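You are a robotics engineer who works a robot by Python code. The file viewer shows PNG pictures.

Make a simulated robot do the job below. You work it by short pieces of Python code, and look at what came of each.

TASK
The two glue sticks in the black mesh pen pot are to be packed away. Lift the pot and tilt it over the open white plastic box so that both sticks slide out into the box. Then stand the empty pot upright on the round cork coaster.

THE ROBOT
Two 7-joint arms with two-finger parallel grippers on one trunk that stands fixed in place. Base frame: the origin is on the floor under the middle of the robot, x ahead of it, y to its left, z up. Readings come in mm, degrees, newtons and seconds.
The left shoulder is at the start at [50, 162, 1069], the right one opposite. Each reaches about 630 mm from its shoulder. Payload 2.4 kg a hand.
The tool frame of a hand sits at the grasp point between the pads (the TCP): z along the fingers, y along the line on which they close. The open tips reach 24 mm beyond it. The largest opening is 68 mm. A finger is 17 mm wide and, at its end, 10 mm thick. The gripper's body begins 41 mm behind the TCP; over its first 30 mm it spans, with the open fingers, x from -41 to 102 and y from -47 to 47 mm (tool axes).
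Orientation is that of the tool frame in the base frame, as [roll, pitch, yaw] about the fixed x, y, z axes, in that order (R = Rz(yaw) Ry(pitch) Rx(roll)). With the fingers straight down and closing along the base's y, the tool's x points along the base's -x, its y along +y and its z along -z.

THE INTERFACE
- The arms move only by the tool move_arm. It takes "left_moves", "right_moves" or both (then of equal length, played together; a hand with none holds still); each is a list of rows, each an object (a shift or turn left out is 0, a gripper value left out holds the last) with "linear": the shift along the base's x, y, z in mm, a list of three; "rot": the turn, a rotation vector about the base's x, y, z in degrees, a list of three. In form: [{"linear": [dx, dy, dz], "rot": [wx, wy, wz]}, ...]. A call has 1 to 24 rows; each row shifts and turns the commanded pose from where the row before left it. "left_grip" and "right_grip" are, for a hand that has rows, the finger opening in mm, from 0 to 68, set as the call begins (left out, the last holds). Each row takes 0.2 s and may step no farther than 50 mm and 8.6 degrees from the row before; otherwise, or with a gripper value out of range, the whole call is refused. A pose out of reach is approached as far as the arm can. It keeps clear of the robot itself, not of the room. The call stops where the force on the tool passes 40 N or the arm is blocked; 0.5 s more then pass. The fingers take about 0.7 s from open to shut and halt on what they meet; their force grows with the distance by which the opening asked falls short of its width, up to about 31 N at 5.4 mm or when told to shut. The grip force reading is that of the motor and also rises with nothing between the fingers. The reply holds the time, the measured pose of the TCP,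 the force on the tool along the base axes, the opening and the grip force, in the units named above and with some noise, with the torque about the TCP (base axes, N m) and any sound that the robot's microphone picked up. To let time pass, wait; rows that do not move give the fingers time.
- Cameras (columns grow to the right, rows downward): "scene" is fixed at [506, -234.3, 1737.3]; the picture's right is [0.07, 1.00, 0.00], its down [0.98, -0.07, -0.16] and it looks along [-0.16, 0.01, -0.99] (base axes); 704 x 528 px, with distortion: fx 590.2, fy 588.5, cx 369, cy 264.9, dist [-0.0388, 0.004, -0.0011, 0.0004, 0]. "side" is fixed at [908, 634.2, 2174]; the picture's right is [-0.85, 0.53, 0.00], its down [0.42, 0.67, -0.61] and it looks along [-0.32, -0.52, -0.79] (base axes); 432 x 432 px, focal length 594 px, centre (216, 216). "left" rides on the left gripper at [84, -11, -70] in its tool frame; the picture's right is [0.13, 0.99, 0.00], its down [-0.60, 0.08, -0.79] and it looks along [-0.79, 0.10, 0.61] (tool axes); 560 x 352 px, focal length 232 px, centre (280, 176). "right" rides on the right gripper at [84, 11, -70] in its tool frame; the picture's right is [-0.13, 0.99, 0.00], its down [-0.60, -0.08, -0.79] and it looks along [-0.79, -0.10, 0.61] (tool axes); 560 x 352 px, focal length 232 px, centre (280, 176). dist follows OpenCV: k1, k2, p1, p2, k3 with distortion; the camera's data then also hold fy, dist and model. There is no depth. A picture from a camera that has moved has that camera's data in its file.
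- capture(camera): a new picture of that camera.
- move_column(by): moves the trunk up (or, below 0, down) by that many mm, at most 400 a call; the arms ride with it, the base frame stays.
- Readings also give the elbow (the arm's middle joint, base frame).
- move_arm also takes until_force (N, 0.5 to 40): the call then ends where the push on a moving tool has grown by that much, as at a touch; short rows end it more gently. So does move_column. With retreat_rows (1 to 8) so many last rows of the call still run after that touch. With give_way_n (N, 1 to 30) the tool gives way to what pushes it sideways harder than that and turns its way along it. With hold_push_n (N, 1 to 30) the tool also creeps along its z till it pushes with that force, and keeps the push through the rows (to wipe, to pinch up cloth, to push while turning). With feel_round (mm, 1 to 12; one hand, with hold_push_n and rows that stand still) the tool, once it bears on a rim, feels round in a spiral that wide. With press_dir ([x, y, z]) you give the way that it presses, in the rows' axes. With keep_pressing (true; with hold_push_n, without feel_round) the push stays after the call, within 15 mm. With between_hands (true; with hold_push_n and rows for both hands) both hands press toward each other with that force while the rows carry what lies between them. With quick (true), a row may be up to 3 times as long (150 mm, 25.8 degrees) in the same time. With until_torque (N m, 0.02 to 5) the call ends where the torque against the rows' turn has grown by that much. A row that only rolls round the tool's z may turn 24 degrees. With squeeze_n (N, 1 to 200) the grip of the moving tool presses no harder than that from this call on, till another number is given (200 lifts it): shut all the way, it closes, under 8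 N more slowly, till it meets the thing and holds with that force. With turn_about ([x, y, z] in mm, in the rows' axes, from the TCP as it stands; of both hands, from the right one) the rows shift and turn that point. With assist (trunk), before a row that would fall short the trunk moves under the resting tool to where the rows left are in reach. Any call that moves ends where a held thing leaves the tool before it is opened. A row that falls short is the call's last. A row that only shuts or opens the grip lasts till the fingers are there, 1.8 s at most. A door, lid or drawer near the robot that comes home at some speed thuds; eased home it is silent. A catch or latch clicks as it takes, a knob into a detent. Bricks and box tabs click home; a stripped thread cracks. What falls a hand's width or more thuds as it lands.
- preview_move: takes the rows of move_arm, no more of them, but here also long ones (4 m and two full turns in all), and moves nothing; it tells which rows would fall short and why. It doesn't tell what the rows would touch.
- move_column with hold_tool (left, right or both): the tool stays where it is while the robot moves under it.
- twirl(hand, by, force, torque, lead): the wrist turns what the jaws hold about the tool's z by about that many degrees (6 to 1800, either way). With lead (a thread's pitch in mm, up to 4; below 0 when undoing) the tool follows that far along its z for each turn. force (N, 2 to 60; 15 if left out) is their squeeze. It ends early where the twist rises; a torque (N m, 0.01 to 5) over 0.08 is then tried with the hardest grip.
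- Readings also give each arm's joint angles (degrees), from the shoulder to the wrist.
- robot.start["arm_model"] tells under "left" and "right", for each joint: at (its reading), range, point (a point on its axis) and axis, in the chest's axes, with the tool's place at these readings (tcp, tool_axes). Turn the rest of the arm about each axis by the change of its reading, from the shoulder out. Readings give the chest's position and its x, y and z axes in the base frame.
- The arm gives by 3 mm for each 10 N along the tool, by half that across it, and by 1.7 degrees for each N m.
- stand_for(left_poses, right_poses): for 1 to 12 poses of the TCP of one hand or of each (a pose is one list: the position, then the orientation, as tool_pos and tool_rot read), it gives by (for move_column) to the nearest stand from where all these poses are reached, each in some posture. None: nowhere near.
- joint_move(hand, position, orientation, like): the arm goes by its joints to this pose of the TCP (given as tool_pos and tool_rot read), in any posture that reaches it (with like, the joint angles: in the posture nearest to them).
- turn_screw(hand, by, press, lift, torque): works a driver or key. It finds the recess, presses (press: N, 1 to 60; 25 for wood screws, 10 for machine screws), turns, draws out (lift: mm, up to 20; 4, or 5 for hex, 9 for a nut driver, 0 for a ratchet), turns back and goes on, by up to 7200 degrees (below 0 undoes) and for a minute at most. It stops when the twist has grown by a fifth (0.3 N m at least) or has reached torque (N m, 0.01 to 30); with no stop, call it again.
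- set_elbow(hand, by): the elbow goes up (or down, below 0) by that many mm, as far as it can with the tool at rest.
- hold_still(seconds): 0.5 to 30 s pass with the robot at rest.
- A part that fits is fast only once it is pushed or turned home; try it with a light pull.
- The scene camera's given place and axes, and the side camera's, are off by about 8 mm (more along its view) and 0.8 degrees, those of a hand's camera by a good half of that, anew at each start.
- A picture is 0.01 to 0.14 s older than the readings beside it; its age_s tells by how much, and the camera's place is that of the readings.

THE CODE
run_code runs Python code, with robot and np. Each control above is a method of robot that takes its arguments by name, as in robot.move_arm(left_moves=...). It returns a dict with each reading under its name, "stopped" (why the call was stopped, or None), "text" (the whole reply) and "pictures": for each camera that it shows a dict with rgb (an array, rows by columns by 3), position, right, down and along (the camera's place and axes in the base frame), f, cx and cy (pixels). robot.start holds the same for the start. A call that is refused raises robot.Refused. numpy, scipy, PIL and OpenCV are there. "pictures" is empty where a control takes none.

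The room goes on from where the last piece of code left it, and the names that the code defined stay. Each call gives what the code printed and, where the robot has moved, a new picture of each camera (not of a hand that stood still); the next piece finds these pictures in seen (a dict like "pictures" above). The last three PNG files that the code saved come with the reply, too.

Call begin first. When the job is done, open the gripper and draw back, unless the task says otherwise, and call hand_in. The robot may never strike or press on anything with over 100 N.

Request:
begin()

```text
The code runs in /workdir/runs/start0.
time: 0.0
left_tool_pos: [325.6, 32.6, 1182.8]
left_tool_rot: [179.9, -0.1, -180.0]
left_contact_force: [0.9, -0.1, 0.4]
left_wrist_torque: [0.01, 0.05, 0.02]
left_grip_width: 67.9
left_grip_force: 0.1
left_joint angles: [143.4, 14.5, -90.0, 68.5, 130.0, -115.1, 63.2]
left_elbow: [213.8, 195.0, 1241.2]
right_tool_pos: [357.7, -274.4, 1183.4]
right_tool_rot: [180.0, 0.0, 180.0]
right_contact_force: [-0.8, 0.0, -0.4]
right_wrist_torque: [-0.01, -0.02, -0.01]
right_grip_width: 68.0
right_grip_force: 0.1
right_joint angles: [160.3, 36.5, -134.5, 58.3, 129.6, -115.2, 11.0]
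right_elbow: [159.7, -287.9, 1240.9]
trunk travel left (down, up): [-284.0, 566.0]
chest position: [35.7, -0.7, 1071.5]
chest axes: [[0.9917, 0.0002, -0.1289], [0.0, 1.0, 0.0013], [0.1289, -0.0013, 0.9917]]
at 0 s; pictures: scene, right, left, side
```

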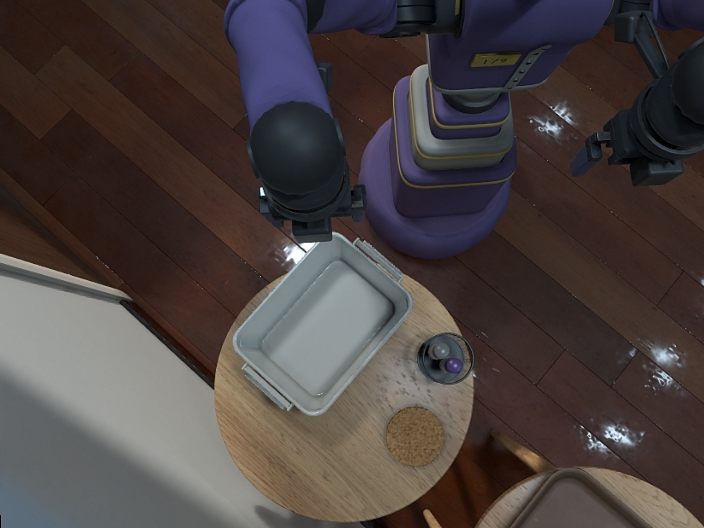

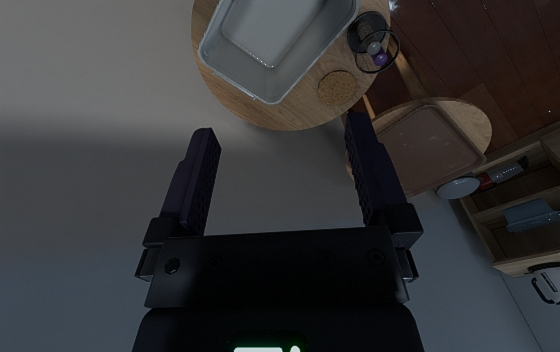

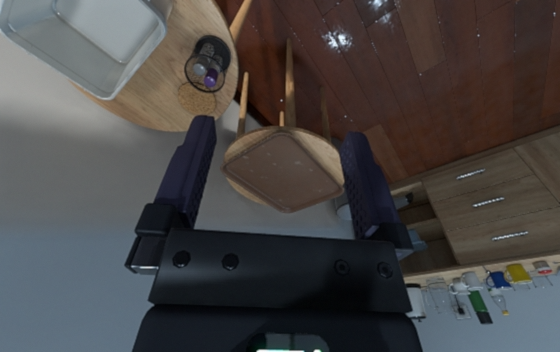

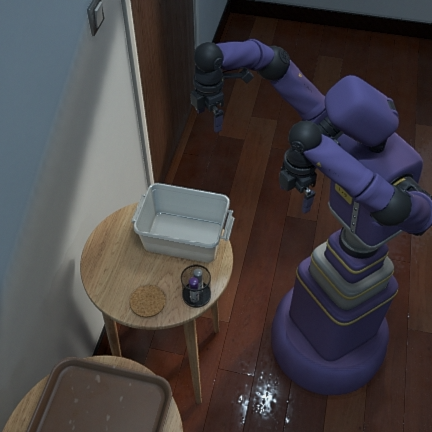

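```python
import numpy as np, cv2
from PIL import Image
print(robot.start.keys())
for k,v in robot.start['pictures'].items():
    print(k,{a:(b if a!='rgb' else b.shape) for a,b in v.items()})
print(robot.start['arm_model'])
def crop(p,box,s,name):
    im=Image.fromarray(p['rgb']).crop(box); im=im.resize((im.width*s,im.height*s),Image.BICUBIC); im.save(name)
P0=robot.start['pictures']
crop(P0['scene'],(200,220,500,528),3,'a.png')
crop(P0['side'],(70,170,250,350),5,'b.png')
crop(P0['scene'],(400,310,500,410),9,'c.png')
```

```text
dict_keys(['stopped', 'text', 'time', 'left_tool_pos', 'left_tool_rot', 'left_contact_force', 'left_wrist_torque', 'left_grip_width', 'left_grip_force', 'left_joint angles', 'left_elbow', 'right_tool_pos', 'right_tool_rot', 'right_contact_force', 'right_wrist_torque', 'right_grip_width', 'right_grip_force', 'right_joint angles', 'right_elbow', 'trunk travel left (down, up)', 'chest position', 'chest axes', 'pictures', 'arm_model'])
scene {'position': array([ 506. , -234.3, 1737.3]), 'right': array([0.0747, 0.9972, 0.    ]), 'down': array([ 0.9836, -0.0737, -0.1645]), 'along': array([-0.164 ,  0.0123, -0.9864]), 'f': 590.2, 'cx': 369.0, 'cy': 264.9, 'fy': 588.5, 'dist': array([-0.0388,  0.004 , -0.0011,  0.0004,  0.    ]), 'model': 'radial', 'age_s': 0.081, 'rgb': (528, 704, 3)}
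right {'position': array([ 273.4, -262.9, 1253.6]), 'right': array([1.279e-01, 9.918e-01, 3.000e-04]), 'down': array([ 0.6046, -0.0783,  0.7927]), 'along': array([ 0.7861, -0.1013, -0.6096]), 'f': 232.2, 'cx': 280.0, 'cy': 176.0, 'age_s': 0.042, 'rgb': (352, 560, 3)}
left {'position': array([ 242.5,   21.9, 1252.9]), 'right': array([-1.299e-01,  9.916e-01,  4.000e-04]), 'down': array([0.6048, 0.0789, 0.7924]), 'along': array([ 0.7858,  0.1031, -0.6099]), 'f': 232.2, 'cx': 280.0, 'cy': 176.0, 'age_s': 0.048, 'rgb': (352, 560, 3)}
side {'position': array([ 908. ,  634.2, 2174. ]), 'right': array([-0.8481,  0.5298,  0.    ]), 'down': array([ 0.4206,  0.6734, -0.608 ]), 'along': array([-0.3221, -0.5156, -0.794 ]), 'f': 593.5, 'cx': 216.0, 'cy': 216.0, 'age_s': 0.055, 'rgb': (432, 432, 3)}
{'left': {'at': [143.4, 14.55, -90.01, 68.51, 130.04, -115.06, 63.24], 'range': [[-66.0, 170.0], [-23.0, 147.0], [-147.0, 147.0], [2.0, 144.0], [-164.0, 164.0], [-115.0, 115.0], [-172.0, 172.0]], 'point': [[14.8, 102.5, -0.3], [14.8, 163.6, -0.4], [56.0, 181.7, 55.6], [155.9, 198.6, 191.4], [193.0, 156.9, 242.1], [245.4, 35.6, 313.4], [252.6, 35.5, 258.8]], 'axis': [[-0.0002, -1.0, 0.0013], [-0.8057, 0.0009, 0.5923], [-0.5734, -0.2521, -0.7795], [0.8057, -0.0007, -0.5924], [-0.3485, 0.8081, -0.4749], [-0.885, -0.4506, -0.1172], [-0.132, 0.0014, 0.9912]], 'slides': [False, False, False, False, False, False, False], 'tcp': [267.3, 35.3, 148.8], 'tool_axes': [[-0.9912, -0.0004, -0.132], [-0.0003, 1.0, -0.0015], [0.132, -0.0014, -0.9912]]}, 'right': {'at': [160.28, 36.53, -134.5, 58.3, 129.56, -115.24, 11.04], 'range': [[-66.0, 170.0], [-23.0, 147.0], [-147.0, 147.0], [2.0, 144.0], [-164.0, 164.0], [-115.0, 115.0], [-172.0, 172.0]], 'point': [[14.8, -99.7, 0.0], [14.8, -160.9, 0.1], [33.9, -203.5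, 54.5], [99.7, -288.0, 185.8], [152.8, -296.8, 238.6], [276.4, -270.4, 319.7], [283.7, -270.6, 265.2]], 'axis': [[-0.0002, -1.0, 0.0013], [0.943, -0.0006, -0.3328], [0.2673, -0.5944, 0.7585], [-0.5336, 0.5641, 0.6301], [0.8231, 0.1753, 0.5401], [0.1902, -0.9813, 0.0288], [0.133, -0.0033, -0.9911]], 'slides': [False, False, False, False, False, False, False], 'tcp': [298.4, -271.0, 155.2], 'tool_axes': [[-0.9911, -0.0008, -0.133], [-0.0003, 1.0, -0.0034], [0.133, -0.0033, -0.9911]]}}
at 0 s; pictures: a.png, b.png, c.png
```

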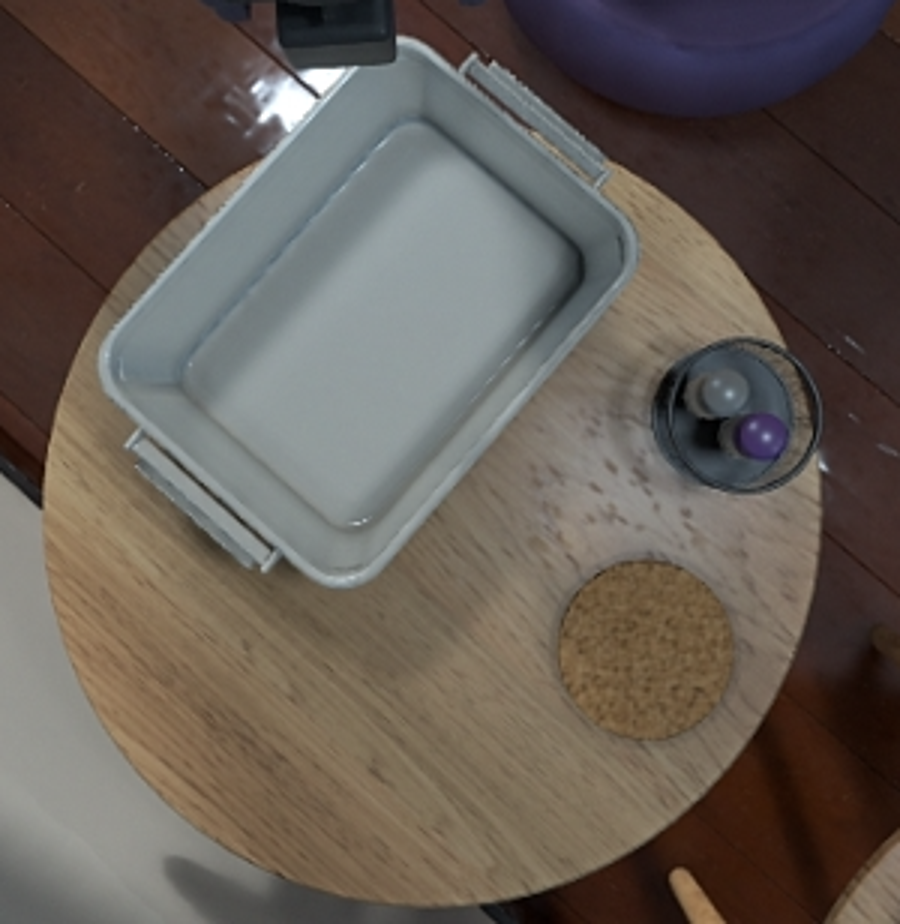

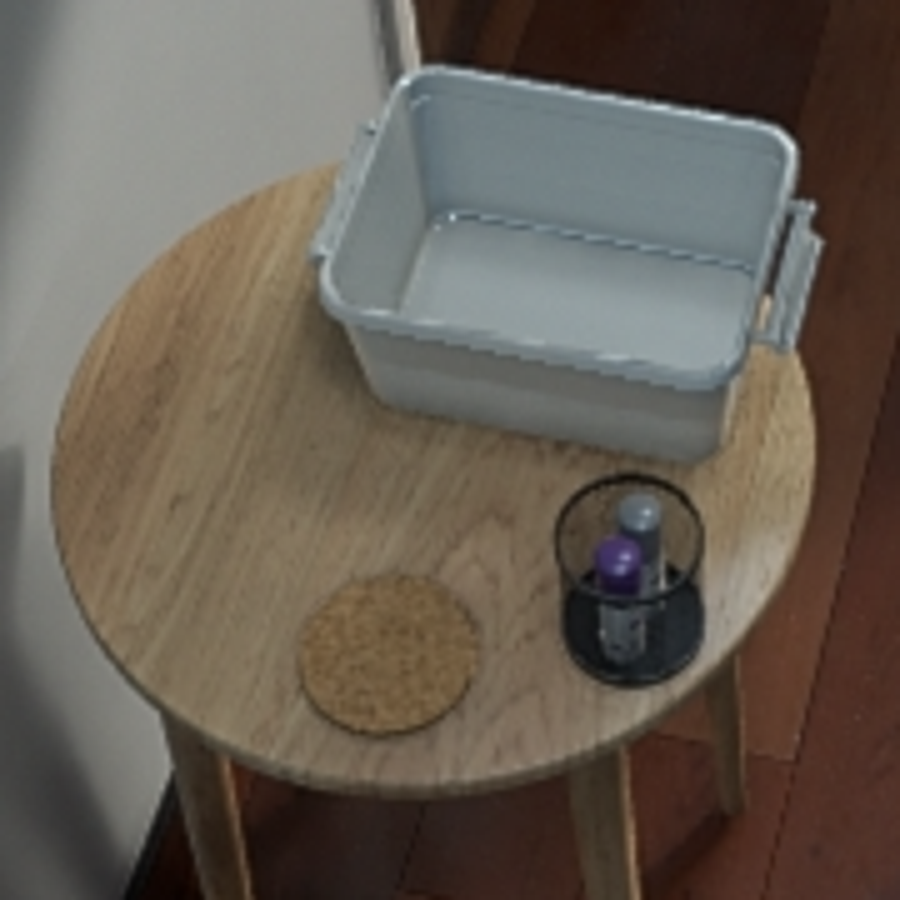

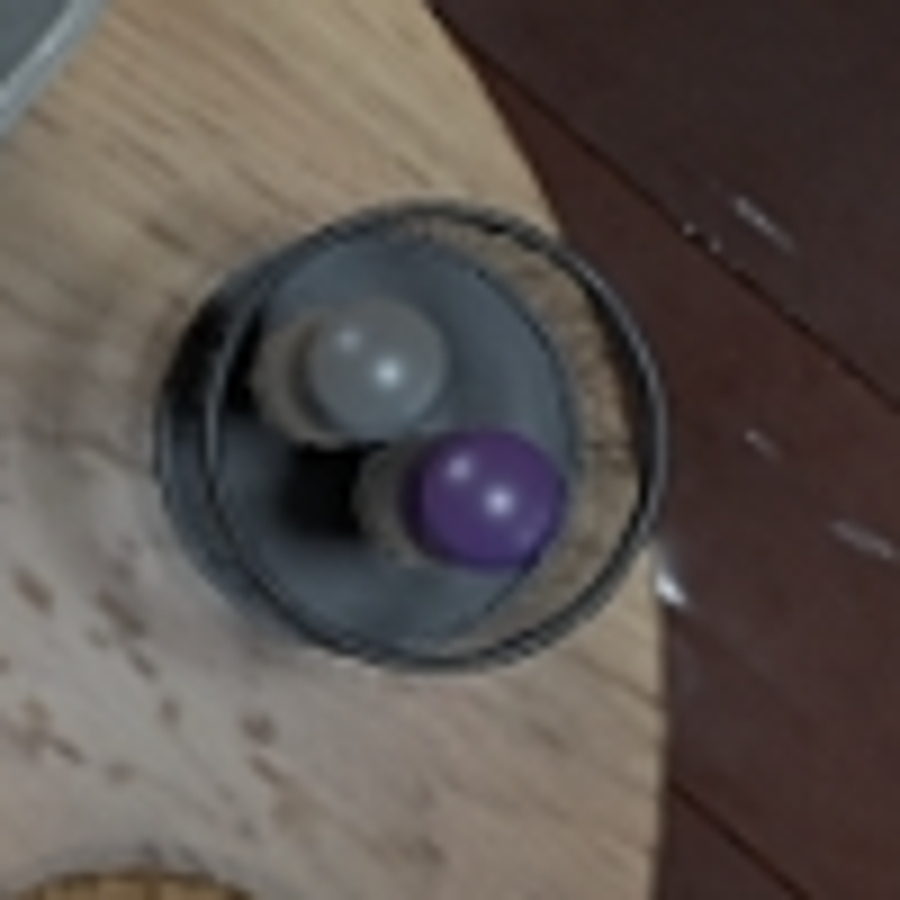

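```python
def ray(p,u,v):
    if 'dist' in p:
        K=np.array([[p['f'],0,p['cx']],[0,p['fy'],p['cy']],[0,0,1]])
        x,y=cv2.undistortPoints(np.array([[[u,v]]],float),K,np.array(p['dist']))[0,0]
    else:
        x=(u-p['cx'])/p['f']; y=(v-p['cy'])/p['f']
    d=np.array(p['along'])+x*np.array(p['right'])+y*np.array(p['down'])
    return np.array(p['position'],float), d/np.linalg.norm(d)
def proj(p,X):
    X=np.atleast_2d(X)-np.array(p['position'])
    x=X@p['right']/(X@p['along']); y=X@p['down']/(X@p['along'])
    if 'dist' in p:
        k1,k2,p1,p2,k3=p['dist']; r2=x*x+y*y; s=1+k1*r2+k2*r2*r2+k3*r2**3
        x,y=x*s+2*p1*x*y+p2*(r2+2*x*x), y*s+p1*(r2+2*y*y)+2*p2*x*y
    return np.stack([p['cx']+p['f']*x,p['cy']+p.get('fy',p['f'])*y],1)
def tri(obs):
    A=np.zeros((3,3));b=np.zeros(3);rs=[]
    for p,u,v in obs:
        o,d=ray(p,u,v);M=np.eye(3)-np.outer(d,d);A+=M;b+=M@o;rs.append((o,M))
    X=np.linalg.solve(A,b)
    return X.round(1),[round(float(np.linalg.norm(M@(X-o))),1) for o,M in rs]
def onz(p,u,v,z):
    o,d=ray(p,u,v);return o+d*(z-o[2])/d[2]
S,D,L,R_=P0['scene'],P0['side'],P0['left'],P0['right']
print('rim',tri([(S,448.5,358.5),(D,196,277.6)]),tri([(S,448.5,358.5),(D,196,277.6),(L,205,73),(R_,377,51)]))
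print('bot',tri([(S,440.9,358.9),(D,196.6,295.2)]),tri([(S,440.9,358.9),(D,196.6,295.2),(L,212,53),(R_,367,30)]))
print('coaster',tri([(S,415.5,436.5),(D,147.8,301)]),tri([(S,415.5,436.5),(D,147.8,301),(L,197,98),(R_,337,88)]))
print('purple',tri([(S,454.3,365.5),(D,193.6,281.5)]),tri([(S,454.3,365.5),(D,193.6,281.5),(L,210,80),(R_,381,60)]))
for nm,a,b in [('c1',(200+630/3,220+250/3),(70+728/5,170+380/5)),('c2',(200+345/3,220+583/3),(70+328/5,170+305/5)),('c3',(200+103/3,220+370/3),(70+420/5,170+72/5)),('c4',(200+410/3,220+40/3),(70+788/5,170+130/5))]:
    print(nm,tri([(S,*a),(D,*b)]))
crop(L,(140,10,280,140),7,'a.png');crop(R_,(290,0,430,130),7,'b.png')
```

```text
rim (array([ 508.1, -109. ,  800.2]), [0.6, 0.6]) (array([ 506.7, -105.5,  794.5]), [3.5, 5.6, 7.6, 5.0])
bot (array([ 508.3, -109.6,  705. ]), [0.3, 0.3]) (array([ 506.9, -105.7,  702.7]), [4.1, 4.5, 6.9, 7.6])
coaster (array([ 634.9, -164.8,  707.9]), [0.5, 0.5]) (array([ 634.5, -160.3,  703.5]), [4.7, 5.8, 8.4, 4.8])
purple (array([ 519.9, -101.2,  801.3]), [0.3, 0.3]) (array([519.7, -96.7, 799.3]), [4.4, 4.9, 8.0, 2.3])
c1 (array([ 415.5, -162. ,  813.1]), [3.1, 3.1])
c2 (array([ 577.9, -322.3,  816.3]), [0.4, 0.4])
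c3 (array([ 459.4, -435.8,  832.5]), [2.4, 2.4])
c4 (array([ 305.1, -268.9,  851. ]), [0.6, 0.6])
at 0 s; pictures: a.png, b.png
```

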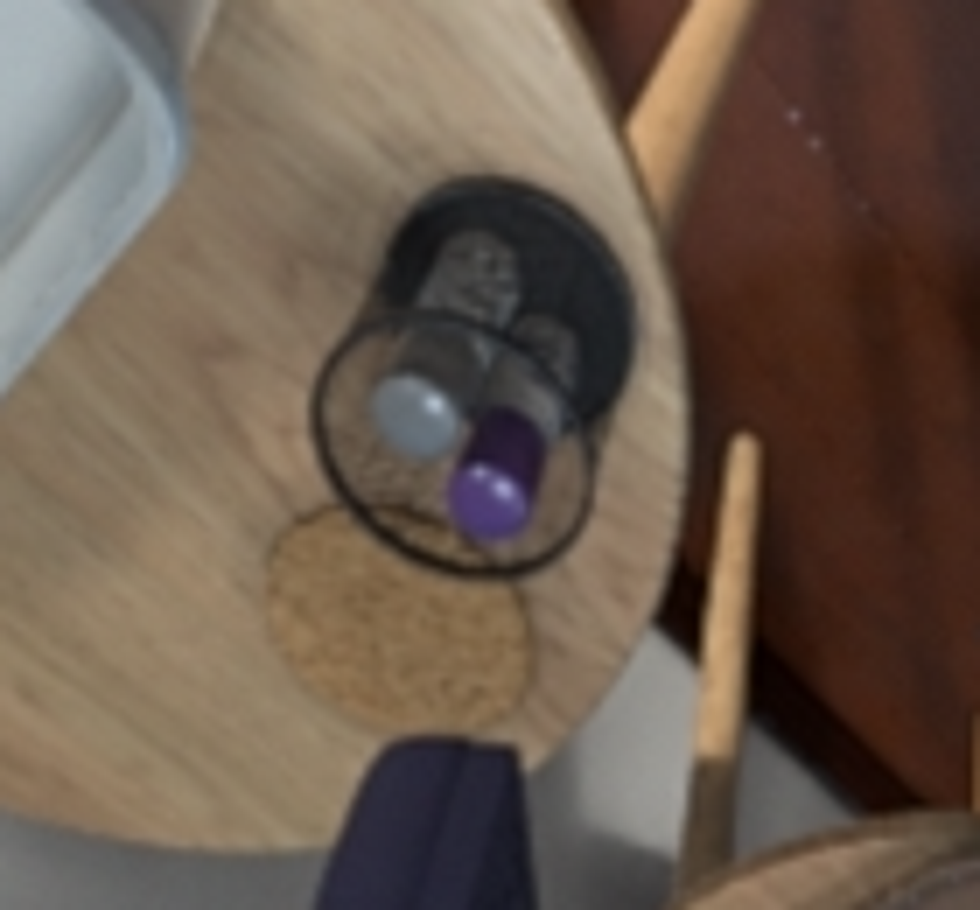

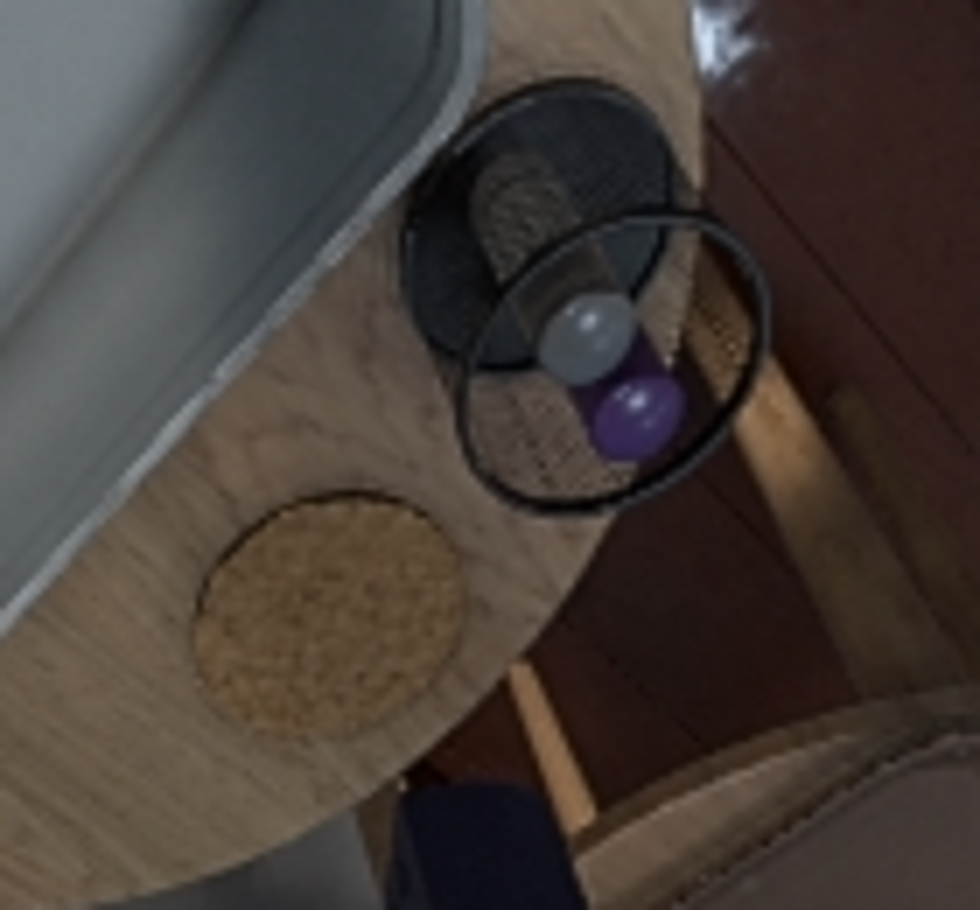

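```python
from scipy.spatial.transform import Rotation as Rot
def Rm(rpy): return Rot.from_euler('xyz',rpy,degrees=True).as_matrix()
def rpy(R): return Rot.from_matrix(R).as_euler('xyz',degrees=True)
def Rz(a): return Rot.from_euler('z',a,degrees=True).as_matrix()
def Ry(a): return Rot.from_euler('y',a,degrees=True).as_matrix()
def Rx(a): return Rot.from_euler('x',a,degrees=True).as_matrix()
Rdown=np.diag([-1.,1,-1])
def Rtool(psi,lean): return Rz(psi)@Ry(-lean)@Rdown   # fingers lean toward azimuth psi
print(Rtool(0,50).round(2))
def pose(p,R): return [float(x) for x in p]+[float(x) for x in rpy(R)]
pick=pose([507,-67,795],Rtool(0,50)); place=pose([635,-123,800],Rtool(0,50))
for nm,ps in [('pick',[pick]),('place',[place]),('pp',[pick,place])]+[('pour%d'%psi,[pick,place,pose([450,-280,860],Rtool(psi,-70)),pose([450,-280,880],Rtool(psi,-90))]) for psi in (-45,-70,-90,-135,135,180)]:
    try:
        r=robot.stand_for(right_poses=ps); print(nm,r['text'])
    except Exception as e: print(nm,e)
```

```text
[[-0.64  0.    0.77]
 [ 0.    1.    0.  ]
 [-0.77  0.   -0.64]]
code3:13: UserWarning: Gimbal lock detected. Setting third angle to zero since it is not possible to uniquely determine all angles.
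  for nm,ps in [('pick',[pick]),('place',[place]),('pp',[pick,place])]+[('pour%d'%psi,[pick,place,pose([450,-280,860],Rtool(psi,-70)),pose([450,-280,880],Rtool(psi,-90))]) for psi in (-45,-70,-90,-135,135,180)]:
pick by: -100.0
place by: -200.0
pp by: -200.0
pour-45 by: None
pour-70 by: None
pour-90 by: None
pour-135 by: -200.0
pour135 by: -200.0
pour180 by: -200.0
at 0 s; pictures: scene, side
```

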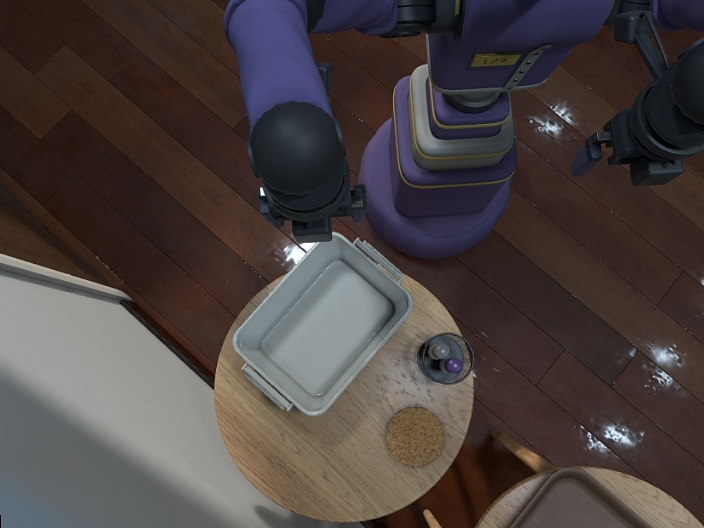

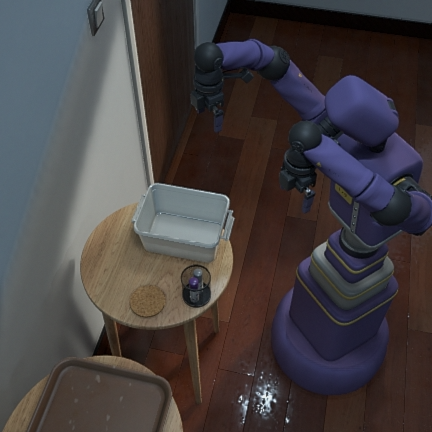

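```python
ST={'r':robot.start}
def show(r,keys=None):
    ST['r']=r
    print(r['text'])
def rows_to(p0,R0,p1,R1,step=30,ang=6,nmin=1):
    d=np.array(p1,float)-np.array(p0,float); rv=Rot.from_matrix(R1@R0.T).as_rotvec(degrees=True)
    n=int(max(nmin,np.ceil(np.linalg.norm(d)/step),np.ceil(np.linalg.norm(rv)/ang)))
    return [{'linear':(d/n).tolist(),'rot':(rv/n).tolist()} for _ in range(n)]
r=robot.move_arm(left_moves=[{'linear':[0,30,-4]}]*5); show(r)
r=robot.move_column(by=-100); show(r)
```

```text
time: 1.6
left_tool_pos: [329.1, 184.7, 1162.0]
left_tool_rot: [-180.0, -0.2, -180.0]
left_contact_force: [-0.2, -0.2, -0.1]
left_wrist_torque: [0.0, 0.01, -0.01]
left_grip_width: 67.9
left_grip_force: 0.1
left_joint angles: [150.4, 42.6, -104.8, 83.9, 127.2, -115.6, 44.8]
left_elbow: [172.7, 307.4, 1218.5]
right_tool_pos: [357.6, -274.2, 1183.8]
right_tool_rot: [180.0, -0.1, 180.0]
right_contact_force: [0.2, 0.2, -0.7]
right_wrist_torque: [0.01, -0.01, 0.0]
right_grip_width: 68.0
right_grip_force: 0.1
right_joint angles: [160.1, 36.4, -134.5, 57.8, 129.6, -115.5, 10.8]
right_elbow: [160.3, -286.8, 1241.7]
left joints allow a turn about the tool's z of: [30.0, -140.0]
trunk travel left (down, up): [-284.0, 566.0]
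chest position: [35.1, -0.8, 1069.8]
chest axes: [[0.9916, 0.0001, -0.1291], [0.0, 1.0, 0.0005], [0.1291, -0.0005, 0.9916]]
time: 3.4
left_tool_pos: [324.9, 182.4, 1062.1]
left_tool_rot: [179.9, -0.1, -180.0]
left_contact_force: [0.3, 0.1, -0.3]
left_wrist_torque: [0.01, 0.01, 0.03]
left_grip_width: 67.9
left_grip_force: 0.0
left_joint angles: [158.2, 45.0, -105.5, 89.6, 130.4, -115.3, 48.3]
left_elbow: [174.0, 318.2, 1120.3]
right_tool_pos: [356.5, -272.4, 1083.7]
right_tool_rot: [180.0, 0.0, 180.0]
right_contact_force: [0.7, 0.5, -0.6]
right_wrist_torque: [0.0, 0.01, 0.03]
right_grip_width: 68.0
right_grip_force: 0.0
right_joint angles: [169.0, 39.8, -134.9, 65.2, 130.1, -115.5, 14.4]
right_elbow: [160.1, -302.7, 1141.6]
trunk travel left (down, up): [-184.0, 666.0]
chest position: [53.5, -0.1, 971.1]
chest axes: [[0.9793, 0.0001, -0.2024], [0.0, 1.0, 0.0004], [0.2024, -0.0003, 0.9793]]
at 3 s; pictures: scene, right, left, side
```

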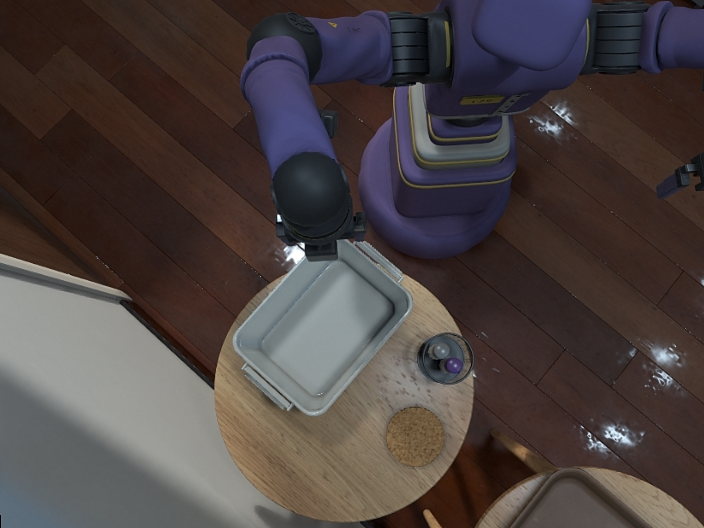

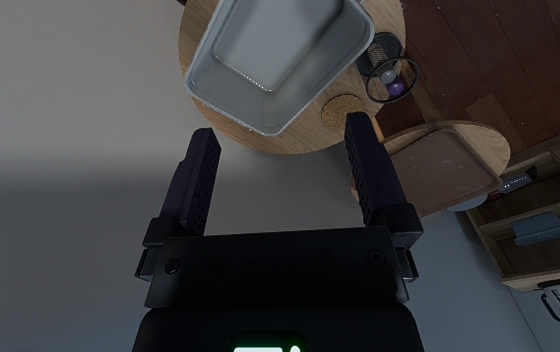

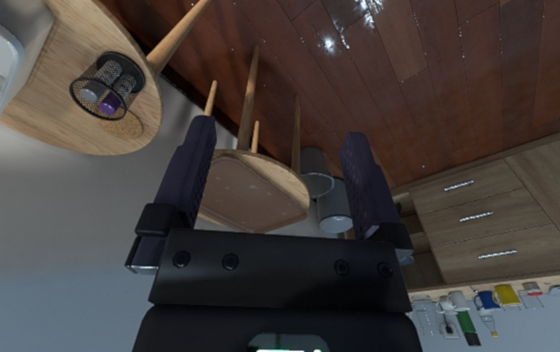

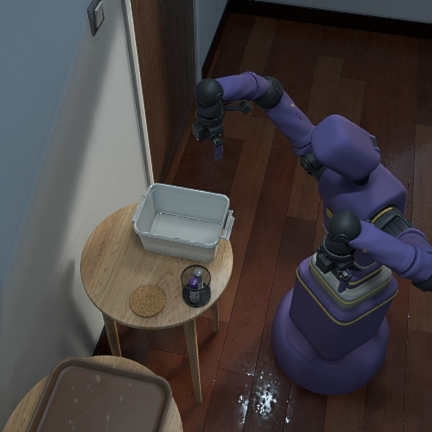

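```python
P1=dict(seen)
def cur(h='right',r=None):
    r=r or ST['r']; return np.array(r[h+'_tool_pos'],float),Rm(r[h+'_tool_rot'])
AM=robot.start['arm_model']
def chest(r=None):
    r=r or ST['r']; return np.array(r['chest position'],float),np.array(r['chest axes'],float).T
def fk(q,h='right',ch=None,full=False):
    m=AM[h]; R=np.eye(3); t=np.zeros(3); pts=[]
    for i in range(7):
        a=np.array(m['axis'][i]);a=a/np.linalg.norm(a);p=np.array(m['point'][i])
        pts.append(R@p+t)
        Ri=Rot.from_rotvec(a*np.radians(q[i]-m['at'][i])).as_matrix()
        t=R@(p-Ri@p)+t; R=R@Ri
    c,C=ch or chest()
    P=C@(R@np.array(m['tcp'])+t)+c; T=C@R@np.array(m['tool_axes']).T
    if full: return P,T,[C@x+c for x in pts]
    return P,T
for h in ('right','left'):
    P,T,pts=fk(ST['r'][h+'_joint angles'],h,full=True); print(P.round(1),T.round(3),pts[3].round(),pts[5].round())
p,R=cur()
rows=rows_to(p,R,[440,-230,1060],Rtool(0,25))
print(robot.preview_move(right_moves=rows)['text'])
```

```text
[ 350.8 -271.2 1087.2] [[-1.    -0.001  0.005]
 [-0.001  1.    -0.002]
 [-0.005 -0.002 -1.   ]] [ 160. -300. 1142.] [ 350. -271. 1253.]
[ 319.1  184.5 1064.3] [[-1.     0.001  0.003]
 [ 0.001  1.     0.001]
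 [-0.003  0.001 -1.   ]] [ 176.  315. 1120.] [ 319.  184. 1230.]
every row is in reach
at 3 s; pictures: scene, side
```

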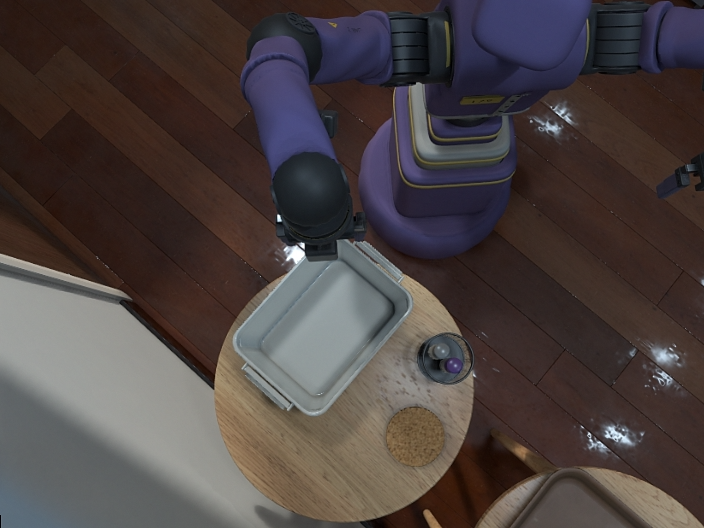

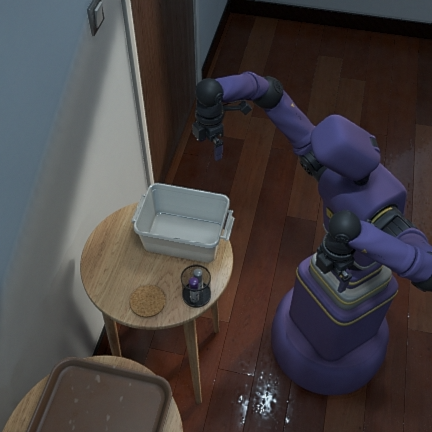

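```python
VIEWS=[]
def go(p1,R1,h='right',step=30,ang=6,grip=None,verbose=False,**kw):
    p,R=cur(h)
    rows=rows_to(p,R,p1,R1,step,ang)
    for i in range(0,len(rows),24):
        a={h+'_moves':rows[i:i+24]}
        if grip is not None: a[h+'_grip']=grip
        r=robot.move_arm(**a,**kw); ST['r']=r
        if r['stopped']: print('STOPPED',r['stopped']); break
    brief(r,h)
    if verbose: print(r['text'])
    return r
def brief(r,h='right'):
    print(h,r[h+'_tool_pos'],r[h+'_tool_rot'],'F',r[h+'_contact_force'],'T',r[h+'_wrist_torque'],'w',r[h+'_grip_width'],r[h+'_grip_force'],'q',r[h+'_joint angles'],'el',r[h+'_elbow'])
    known=('time','left_','right_','trunk travel','chest ')
    for l in r['text'].split('\n'):
        if not l.startswith(known): print('  >',l)
def snap(h='right'):
    robot.hold_still(seconds=0.5)
    r=robot.capture(camera=h); ST['r']=r if h+'_tool_pos' in r else ST['r']
    pic=r['pictures'][h]; VIEWS.append((h,pic,cur(h))); return pic
r=go([400,-180,1030],Rtool(0,0)); a=snap()
print(r.keys())
r=go([420,-160,1040],Rtool(0,20))
r=go([330,200,1040],Rtool(0,20),h='left')
r=robot.move_column(by=-100); show(r)
b=snap()
Image.fromarray(a['rgb']).resize((1120,704),Image.BICUBIC).save('a.png')
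```

```text
right [401.6, -180.0, 1031.1] [-179.9, -0.1, 180.0] F [0.4, 0.2, 0.5] T [0.03, -0.01, -0.02] w 68.0 0.0 q [153.2, 33.6, -120.1, 73.0, 128.7, -104.7, 32.9] el [208.4, -274.3, 1127.0]
  > right joints allow a turn about the tool's z of: [150.0, -210.0]
dict_keys(['stopped', 'text', 'time', 'left_tool_pos', 'left_tool_rot', 'left_contact_force', 'left_wrist_torque', 'left_grip_width', 'left_grip_force', 'left_joint angles', 'left_elbow', 'right_tool_pos', 'right_tool_rot', 'right_contact_force', 'right_wrist_torque', 'right_grip_width', 'right_grip_force', 'right_joint angles', 'right_elbow', "right joints allow a turn about the tool's z of", 'trunk travel left (down, up)', 'chest position', 'chest axes', 'pictures'])
right [418.8, -160.5, 1037.4] [179.9, 20.2, 179.8] F [0.0, -0.7, -0.1] T [0.04, -0.02, -0.01] w 68.0 0.0 q [154.1, 39.9, -111.3, 88.4, 114.2, -91.4, 44.2] el [193.7, -297.0, 1120.2]
  > right joints allow a turn about the tool's z of: [130.0, -220.0]
left [327.7, 200.1, 1038.2] [-179.9, 20.4, -179.9] F [0.3, -0.8, 0.1] T [0.0, -0.01, -0.02] w 67.9 0.0 q [158.6, 59.5, -99.7, 111.1, 115.3, -103.6, 53.2] el [151.4, 355.0, 1085.6]
  > left joints allow a turn about the tool's z of: [230.0, -120.0]
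time: 10.0
left_tool_pos: [327.9, 199.8, 940.5]
left_tool_rot: [-179.9, 20.3, -179.9]
left_contact_force: [-0.5, 0.4, -0.1]
left_wrist_torque: [0.0, -0.02, 0.0]
left_grip_width: 67.9
left_grip_force: 0.1
left_joint angles: [146.1, 60.9, -72.8, 114.9, 114.2, -115.4, 61.1]
left_elbow: [190.1, 359.0, 957.9]
right_tool_pos: [417.7, -159.4, 939.0]
right_tool_rot: [-179.9, 20.2, -179.8]
right_contact_force: [-0.4, -0.4, -0.6]
right_wrist_torque: [0.0, -0.03, 0.01]
right_grip_width: 68.0
right_grip_force: 0.0
right_joint angles: [132.3, 42.4, -67.1, 94.8, 96.3, -115.7, 54.4]
right_elbow: [262.3, -307.3, 961.1]
trunk travel left (down, up): [-84.0, 766.0]
chest position: [75.9, -0.6, 871.3]
chest axes: [[0.9551, -0.0001, -0.2963], [0.0, 1.0, -0.0003], [0.2963, 0.0003, 0.9551]]
at 11 s; pictures: scene, right, left, side, a.png
```

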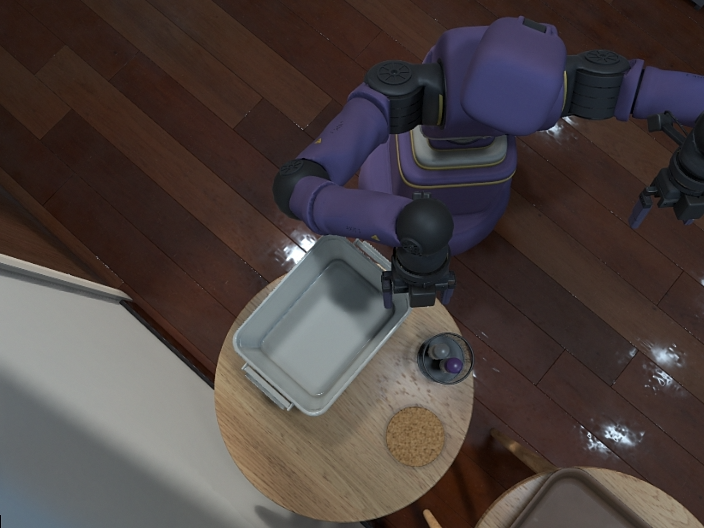

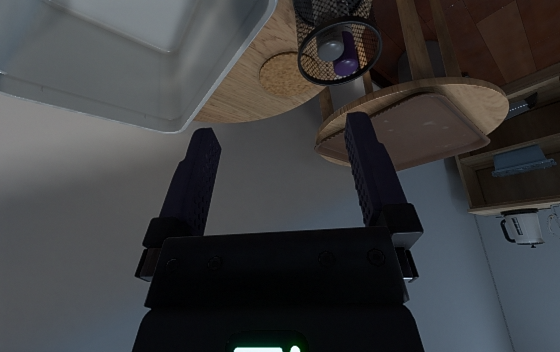

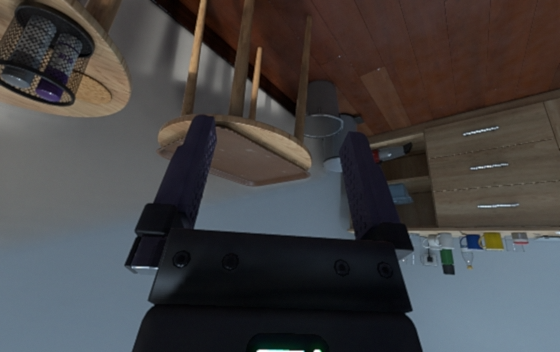

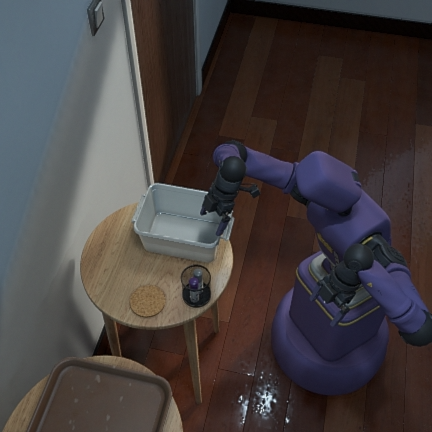

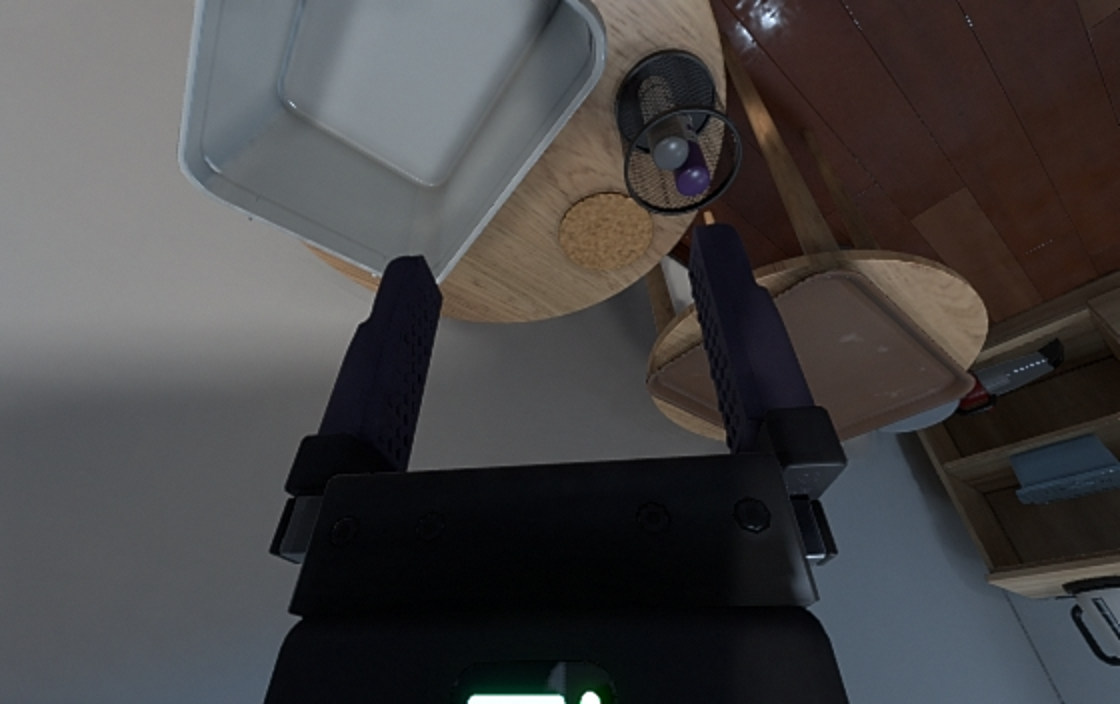

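```python
from scipy.optimize import least_squares
def chest_at(by):
    xs=[-284,-200,-100,0]
    x=np.interp(by,xs,[98,75.9,53.5,35.7]); z=1071.3+by; pit=np.interp(by,xs,[23,17.24,11.68,7.4])
    return np.array([x,-0.5,z]),Ry(pit)
lo=np.array(AM['right']['range'])[:,0]; hi=np.array(AM['right']['range'])[:,1]
def ik(p,R,q0,ch,w=0.02):
    mid=(lo+hi)/2; half=(hi-lo)/2
    def f(q):
        P,T=fk(q,'right',ch)
        return np.r_[P+np.array([5,-1,-3])-p,3*Rot.from_matrix(T@R.T).as_rotvec(degrees=True),w*(q-q0),0.6*((q-mid)/half)**6]
    s=least_squares(f,np.clip(q0,lo+.1,hi-.1),bounds=(lo,hi),max_nfev=40)
    return s.x,np.linalg.norm(s.fun[:6])
q0=np.array(ST['r']['right_joint angles'])
def trace(wps,by,q=None,n=5,pr=True):
    ch=chest_at(by); q=q0.copy() if q is None else q
    for k,(a,b) in enumerate(zip([wps[0]]+wps[:-1],wps)):
        worst=0
        for s in np.linspace(0,1,n+1)[1:]:
            w=np.array(a)*(1-s)+np.array(b)*s
            q,e=ik(w[:3],Rtool(w[3],w[4]),q,ch); worst=max(worst,e)
        if pr: print(b,'err %.1f'%worst,q.round(),'el',fk(q,'right',ch,True)[2][3].round())
    return q
for by in (-120,):
    print(by)
    trace([[507,-67,900,0,50],[507,-67,795,0,50],[507,-67,940,0,50],[450,-220,940,0,30],[440,-260,940,0,0],[440,-290,940,135,0],[440,-310,900,135,-40],[440,-320,830,135,-70],[440,-320,880,135,-90]],by)
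    trace([[507,-67,940,0,50],[450,-220,940,0,30],[440,-260,940,0,0],[440,-290,940,-135,0],[440,-310,900,-135,-40],[440,-320,830,-135,-70],[440,-320,880,-135,-90]],by)
for by in (-160,-200,-240):
    print(by); trace([[600,-123,860,0,50],[635,-123,860,0,50],[635,-123,800,0,50]],by)
```

```text
-120
[507, -67, 900, 0, 50] err 0.0 [109.  32. -84. 105.  50. -83.  73.] el [ 287. -267.  975.]
[507, -67, 795, 0, 50] err 0.0 [ 96.  33. -92. 106.  34. -75.  82.] el [ 286. -269.  923.]
[507, -67, 940, 0, 50] err 0.0 [115.  31. -82. 101.  56. -85.  69.] el [ 285. -263.  998.]
[450, -220, 940, 0, 30] err 0.0 [119.  59. -78. 103.  83. -92.  44.] el [ 210. -353.  995.]
[440, -260, 940, 0, 0] err 0.0 [ 131.   47.  -98.   69.  104. -109.   23.] el [ 235. -318. 1032.]
[440, -290, 940, 135, 0] err 0.0 [ 136.   48. -108.   65.  107. -106. -119.] el [ 226. -322. 1041.]
[440, -310, 900, 135, -40] err 0.0 [ 138.   64. -114.  110.   67.  -91.  -93.] el [ 182. -366. 1012.]
[440, -320, 830, 135, -70] err 0.0 [ 116.   66. -121.  124.   17.  -95.  -68.] el [ 191. -370.  963.]
[440, -320, 880, 135, -90] err 0.0 [ 111.   66. -117.  126.   -4. -105.  -72.] el [ 191. -370.  954.]
[507, -67, 940, 0, 50] err 0.0 [115.  31. -82. 101.  56. -84.  69.] el [ 285. -263.  998.]
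[450, -220, 940, 0, 30] err 0.0 [119.  59. -79. 103.  84. -91.  44.] el [ 210. -353.  996.]
[440, -260, 940, 0, 0] err 0.0 [ 131.   47.  -98.   69.  104. -109.   23.] el [ 235. -318. 1032.]
[440, -290, 940, -135, 0] err 0.0 [ 142.   46. -119.   65.  113. -102.  149.] el [ 222. -318. 1054.]
[440, -310, 900, -135, -40] err 0.0 [ 134.   77. -109.   86.  120.  -70.  141.] el [ 143. -389.  981.]
[440, -320, 830, -135, -70] err 0.2 [ 81.  87. -81.  86. 164. -45.  92.] el [ 110. -399.  938.]
[440, -320, 880, -135, -90] err 0.2 [ 16.  67.   9.  85. 149. -53. 101.] el [ 103. -383.  859.]
-160
[600, -123, 860, 0, 50] err 0.0 [109.  31. -82.  77.  54. -66.  51.] el [ 299. -261.  929.]
[635, -123, 860, 0, 50] err 0.0 [109.  22. -82.  58.  57. -61.  41.] el [ 311. -228.  930.]
[635, -123, 800, 0, 50] err 0.0 [102.  24. -84.  61.  51. -55.  47.] el [ 311. -233.  900.]
-200
[600, -123, 860, 0, 50] err 0.0 [116.  31. -80.  77.  58. -71.  48.] el [ 306. -260.  907.]
[635, -123, 860, 0, 50] err 0.0 [116.  22. -80.  58.  60. -66.  39.] el [ 317. -228.  909.]
[635, -123, 800, 0, 50] err 0.0 [109.  25. -82.  65.  54. -60.  46.] el [ 317. -240.  879.]
-240
[600, -123, 860, 0, 50] err 0.0 [124.  30. -78.  75.  62. -76.  46.] el [ 313. -257.  886.]
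[635, -123, 860, 0, 50] err 0.0 [124.  22. -78.  57.  63. -71.  37.] el [ 324. -226.  888.]
[635, -123, 800, 0, 50] err 0.0 [116.  26. -81.  67.  57. -66.  45.] el [ 324. -244.  857.]
at 11 s; pictures: none, as the robot has not moved
```

```python
r=robot.move_column(by=80); ST['r']=r; brief(r); print(r['chest position'],r['chest axes'])
ims=[]
for p,ps,ln in [([470,-110,940],0,0),([490,-70,900],0,5),([480,-130,900],30,5)]:
    rows=rows_to(*cur(),p,Rtool(ps,ln)); t=robot.preview_move(right_moves=rows)['text']; print(t)
    if 'every row' not in t: break
    go(p,Rtool(ps,ln)); ims.append(snap())
for i,a in enumerate(ims): Image.fromarray(a['rgb']).resize((1120,704),Image.BICUBIC).save('abc'[i]+'.png')
```

```text
right [418.0, -160.9, 1018.3] [-179.9, 19.9, 180.0] F [0.7, 0.4, -0.2] T [-0.01, -0.02, 0.0] w 68.0 0.1 q [125.9, 39.8, -66.7, 89.2, 92.5, -115.6, 50.5] el [251.7, -296.8, 1035.7]
[58.2, -0.3, 950.4] [[0.9754, -0.0001, -0.2206], [0.0, 1.0, -0.0003], [0.2206, 0.0003, 0.9754]]
every row is in reach
right [470.8, -110.7, 941.5] [180.0, 0.3, 180.0] F [0.0, 0.6, -0.9] T [0.0, -0.01, 0.0] w 68.0 0.1 q [123.2, 21.4, -86.8, 59.2, 101.4, -108.5, 40.2] el [291.6, -224.0, 1035.8]
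  > right joints allow a turn about the tool's z of: [140.0, -210.0]
every row is in reach
right [489.5, -69.3, 898.6] [179.9, 4.9, 179.9] F [0.5, 0.3, 0.2] T [-0.02, 0.0, 0.02] w 68.0 0.0 q [117.7, 16.1, -87.7, 60.0, 96.2, -99.1, 44.7] el [298.5, -203.4, 1014.0]
  > right joints allow a turn about the tool's z of: [130.0, -210.0]
every row is in reach
right [481.3, -129.9, 900.3] [179.8, 4.8, -150.2] F [-0.1, 0.5, 0.5] T [-0.03, -0.01, -0.04] w 68.0 0.0 q [119.4, 29.8, -88.4, 69.4, 99.5, -99.2, 11.1] el [284.0, -258.9, 1009.7]
  > right joints allow a turn about the tool's z of: [160.0, -180.0]
at 18 s; pictures: scene, right, left, side, a.png, b.png, c.png
```

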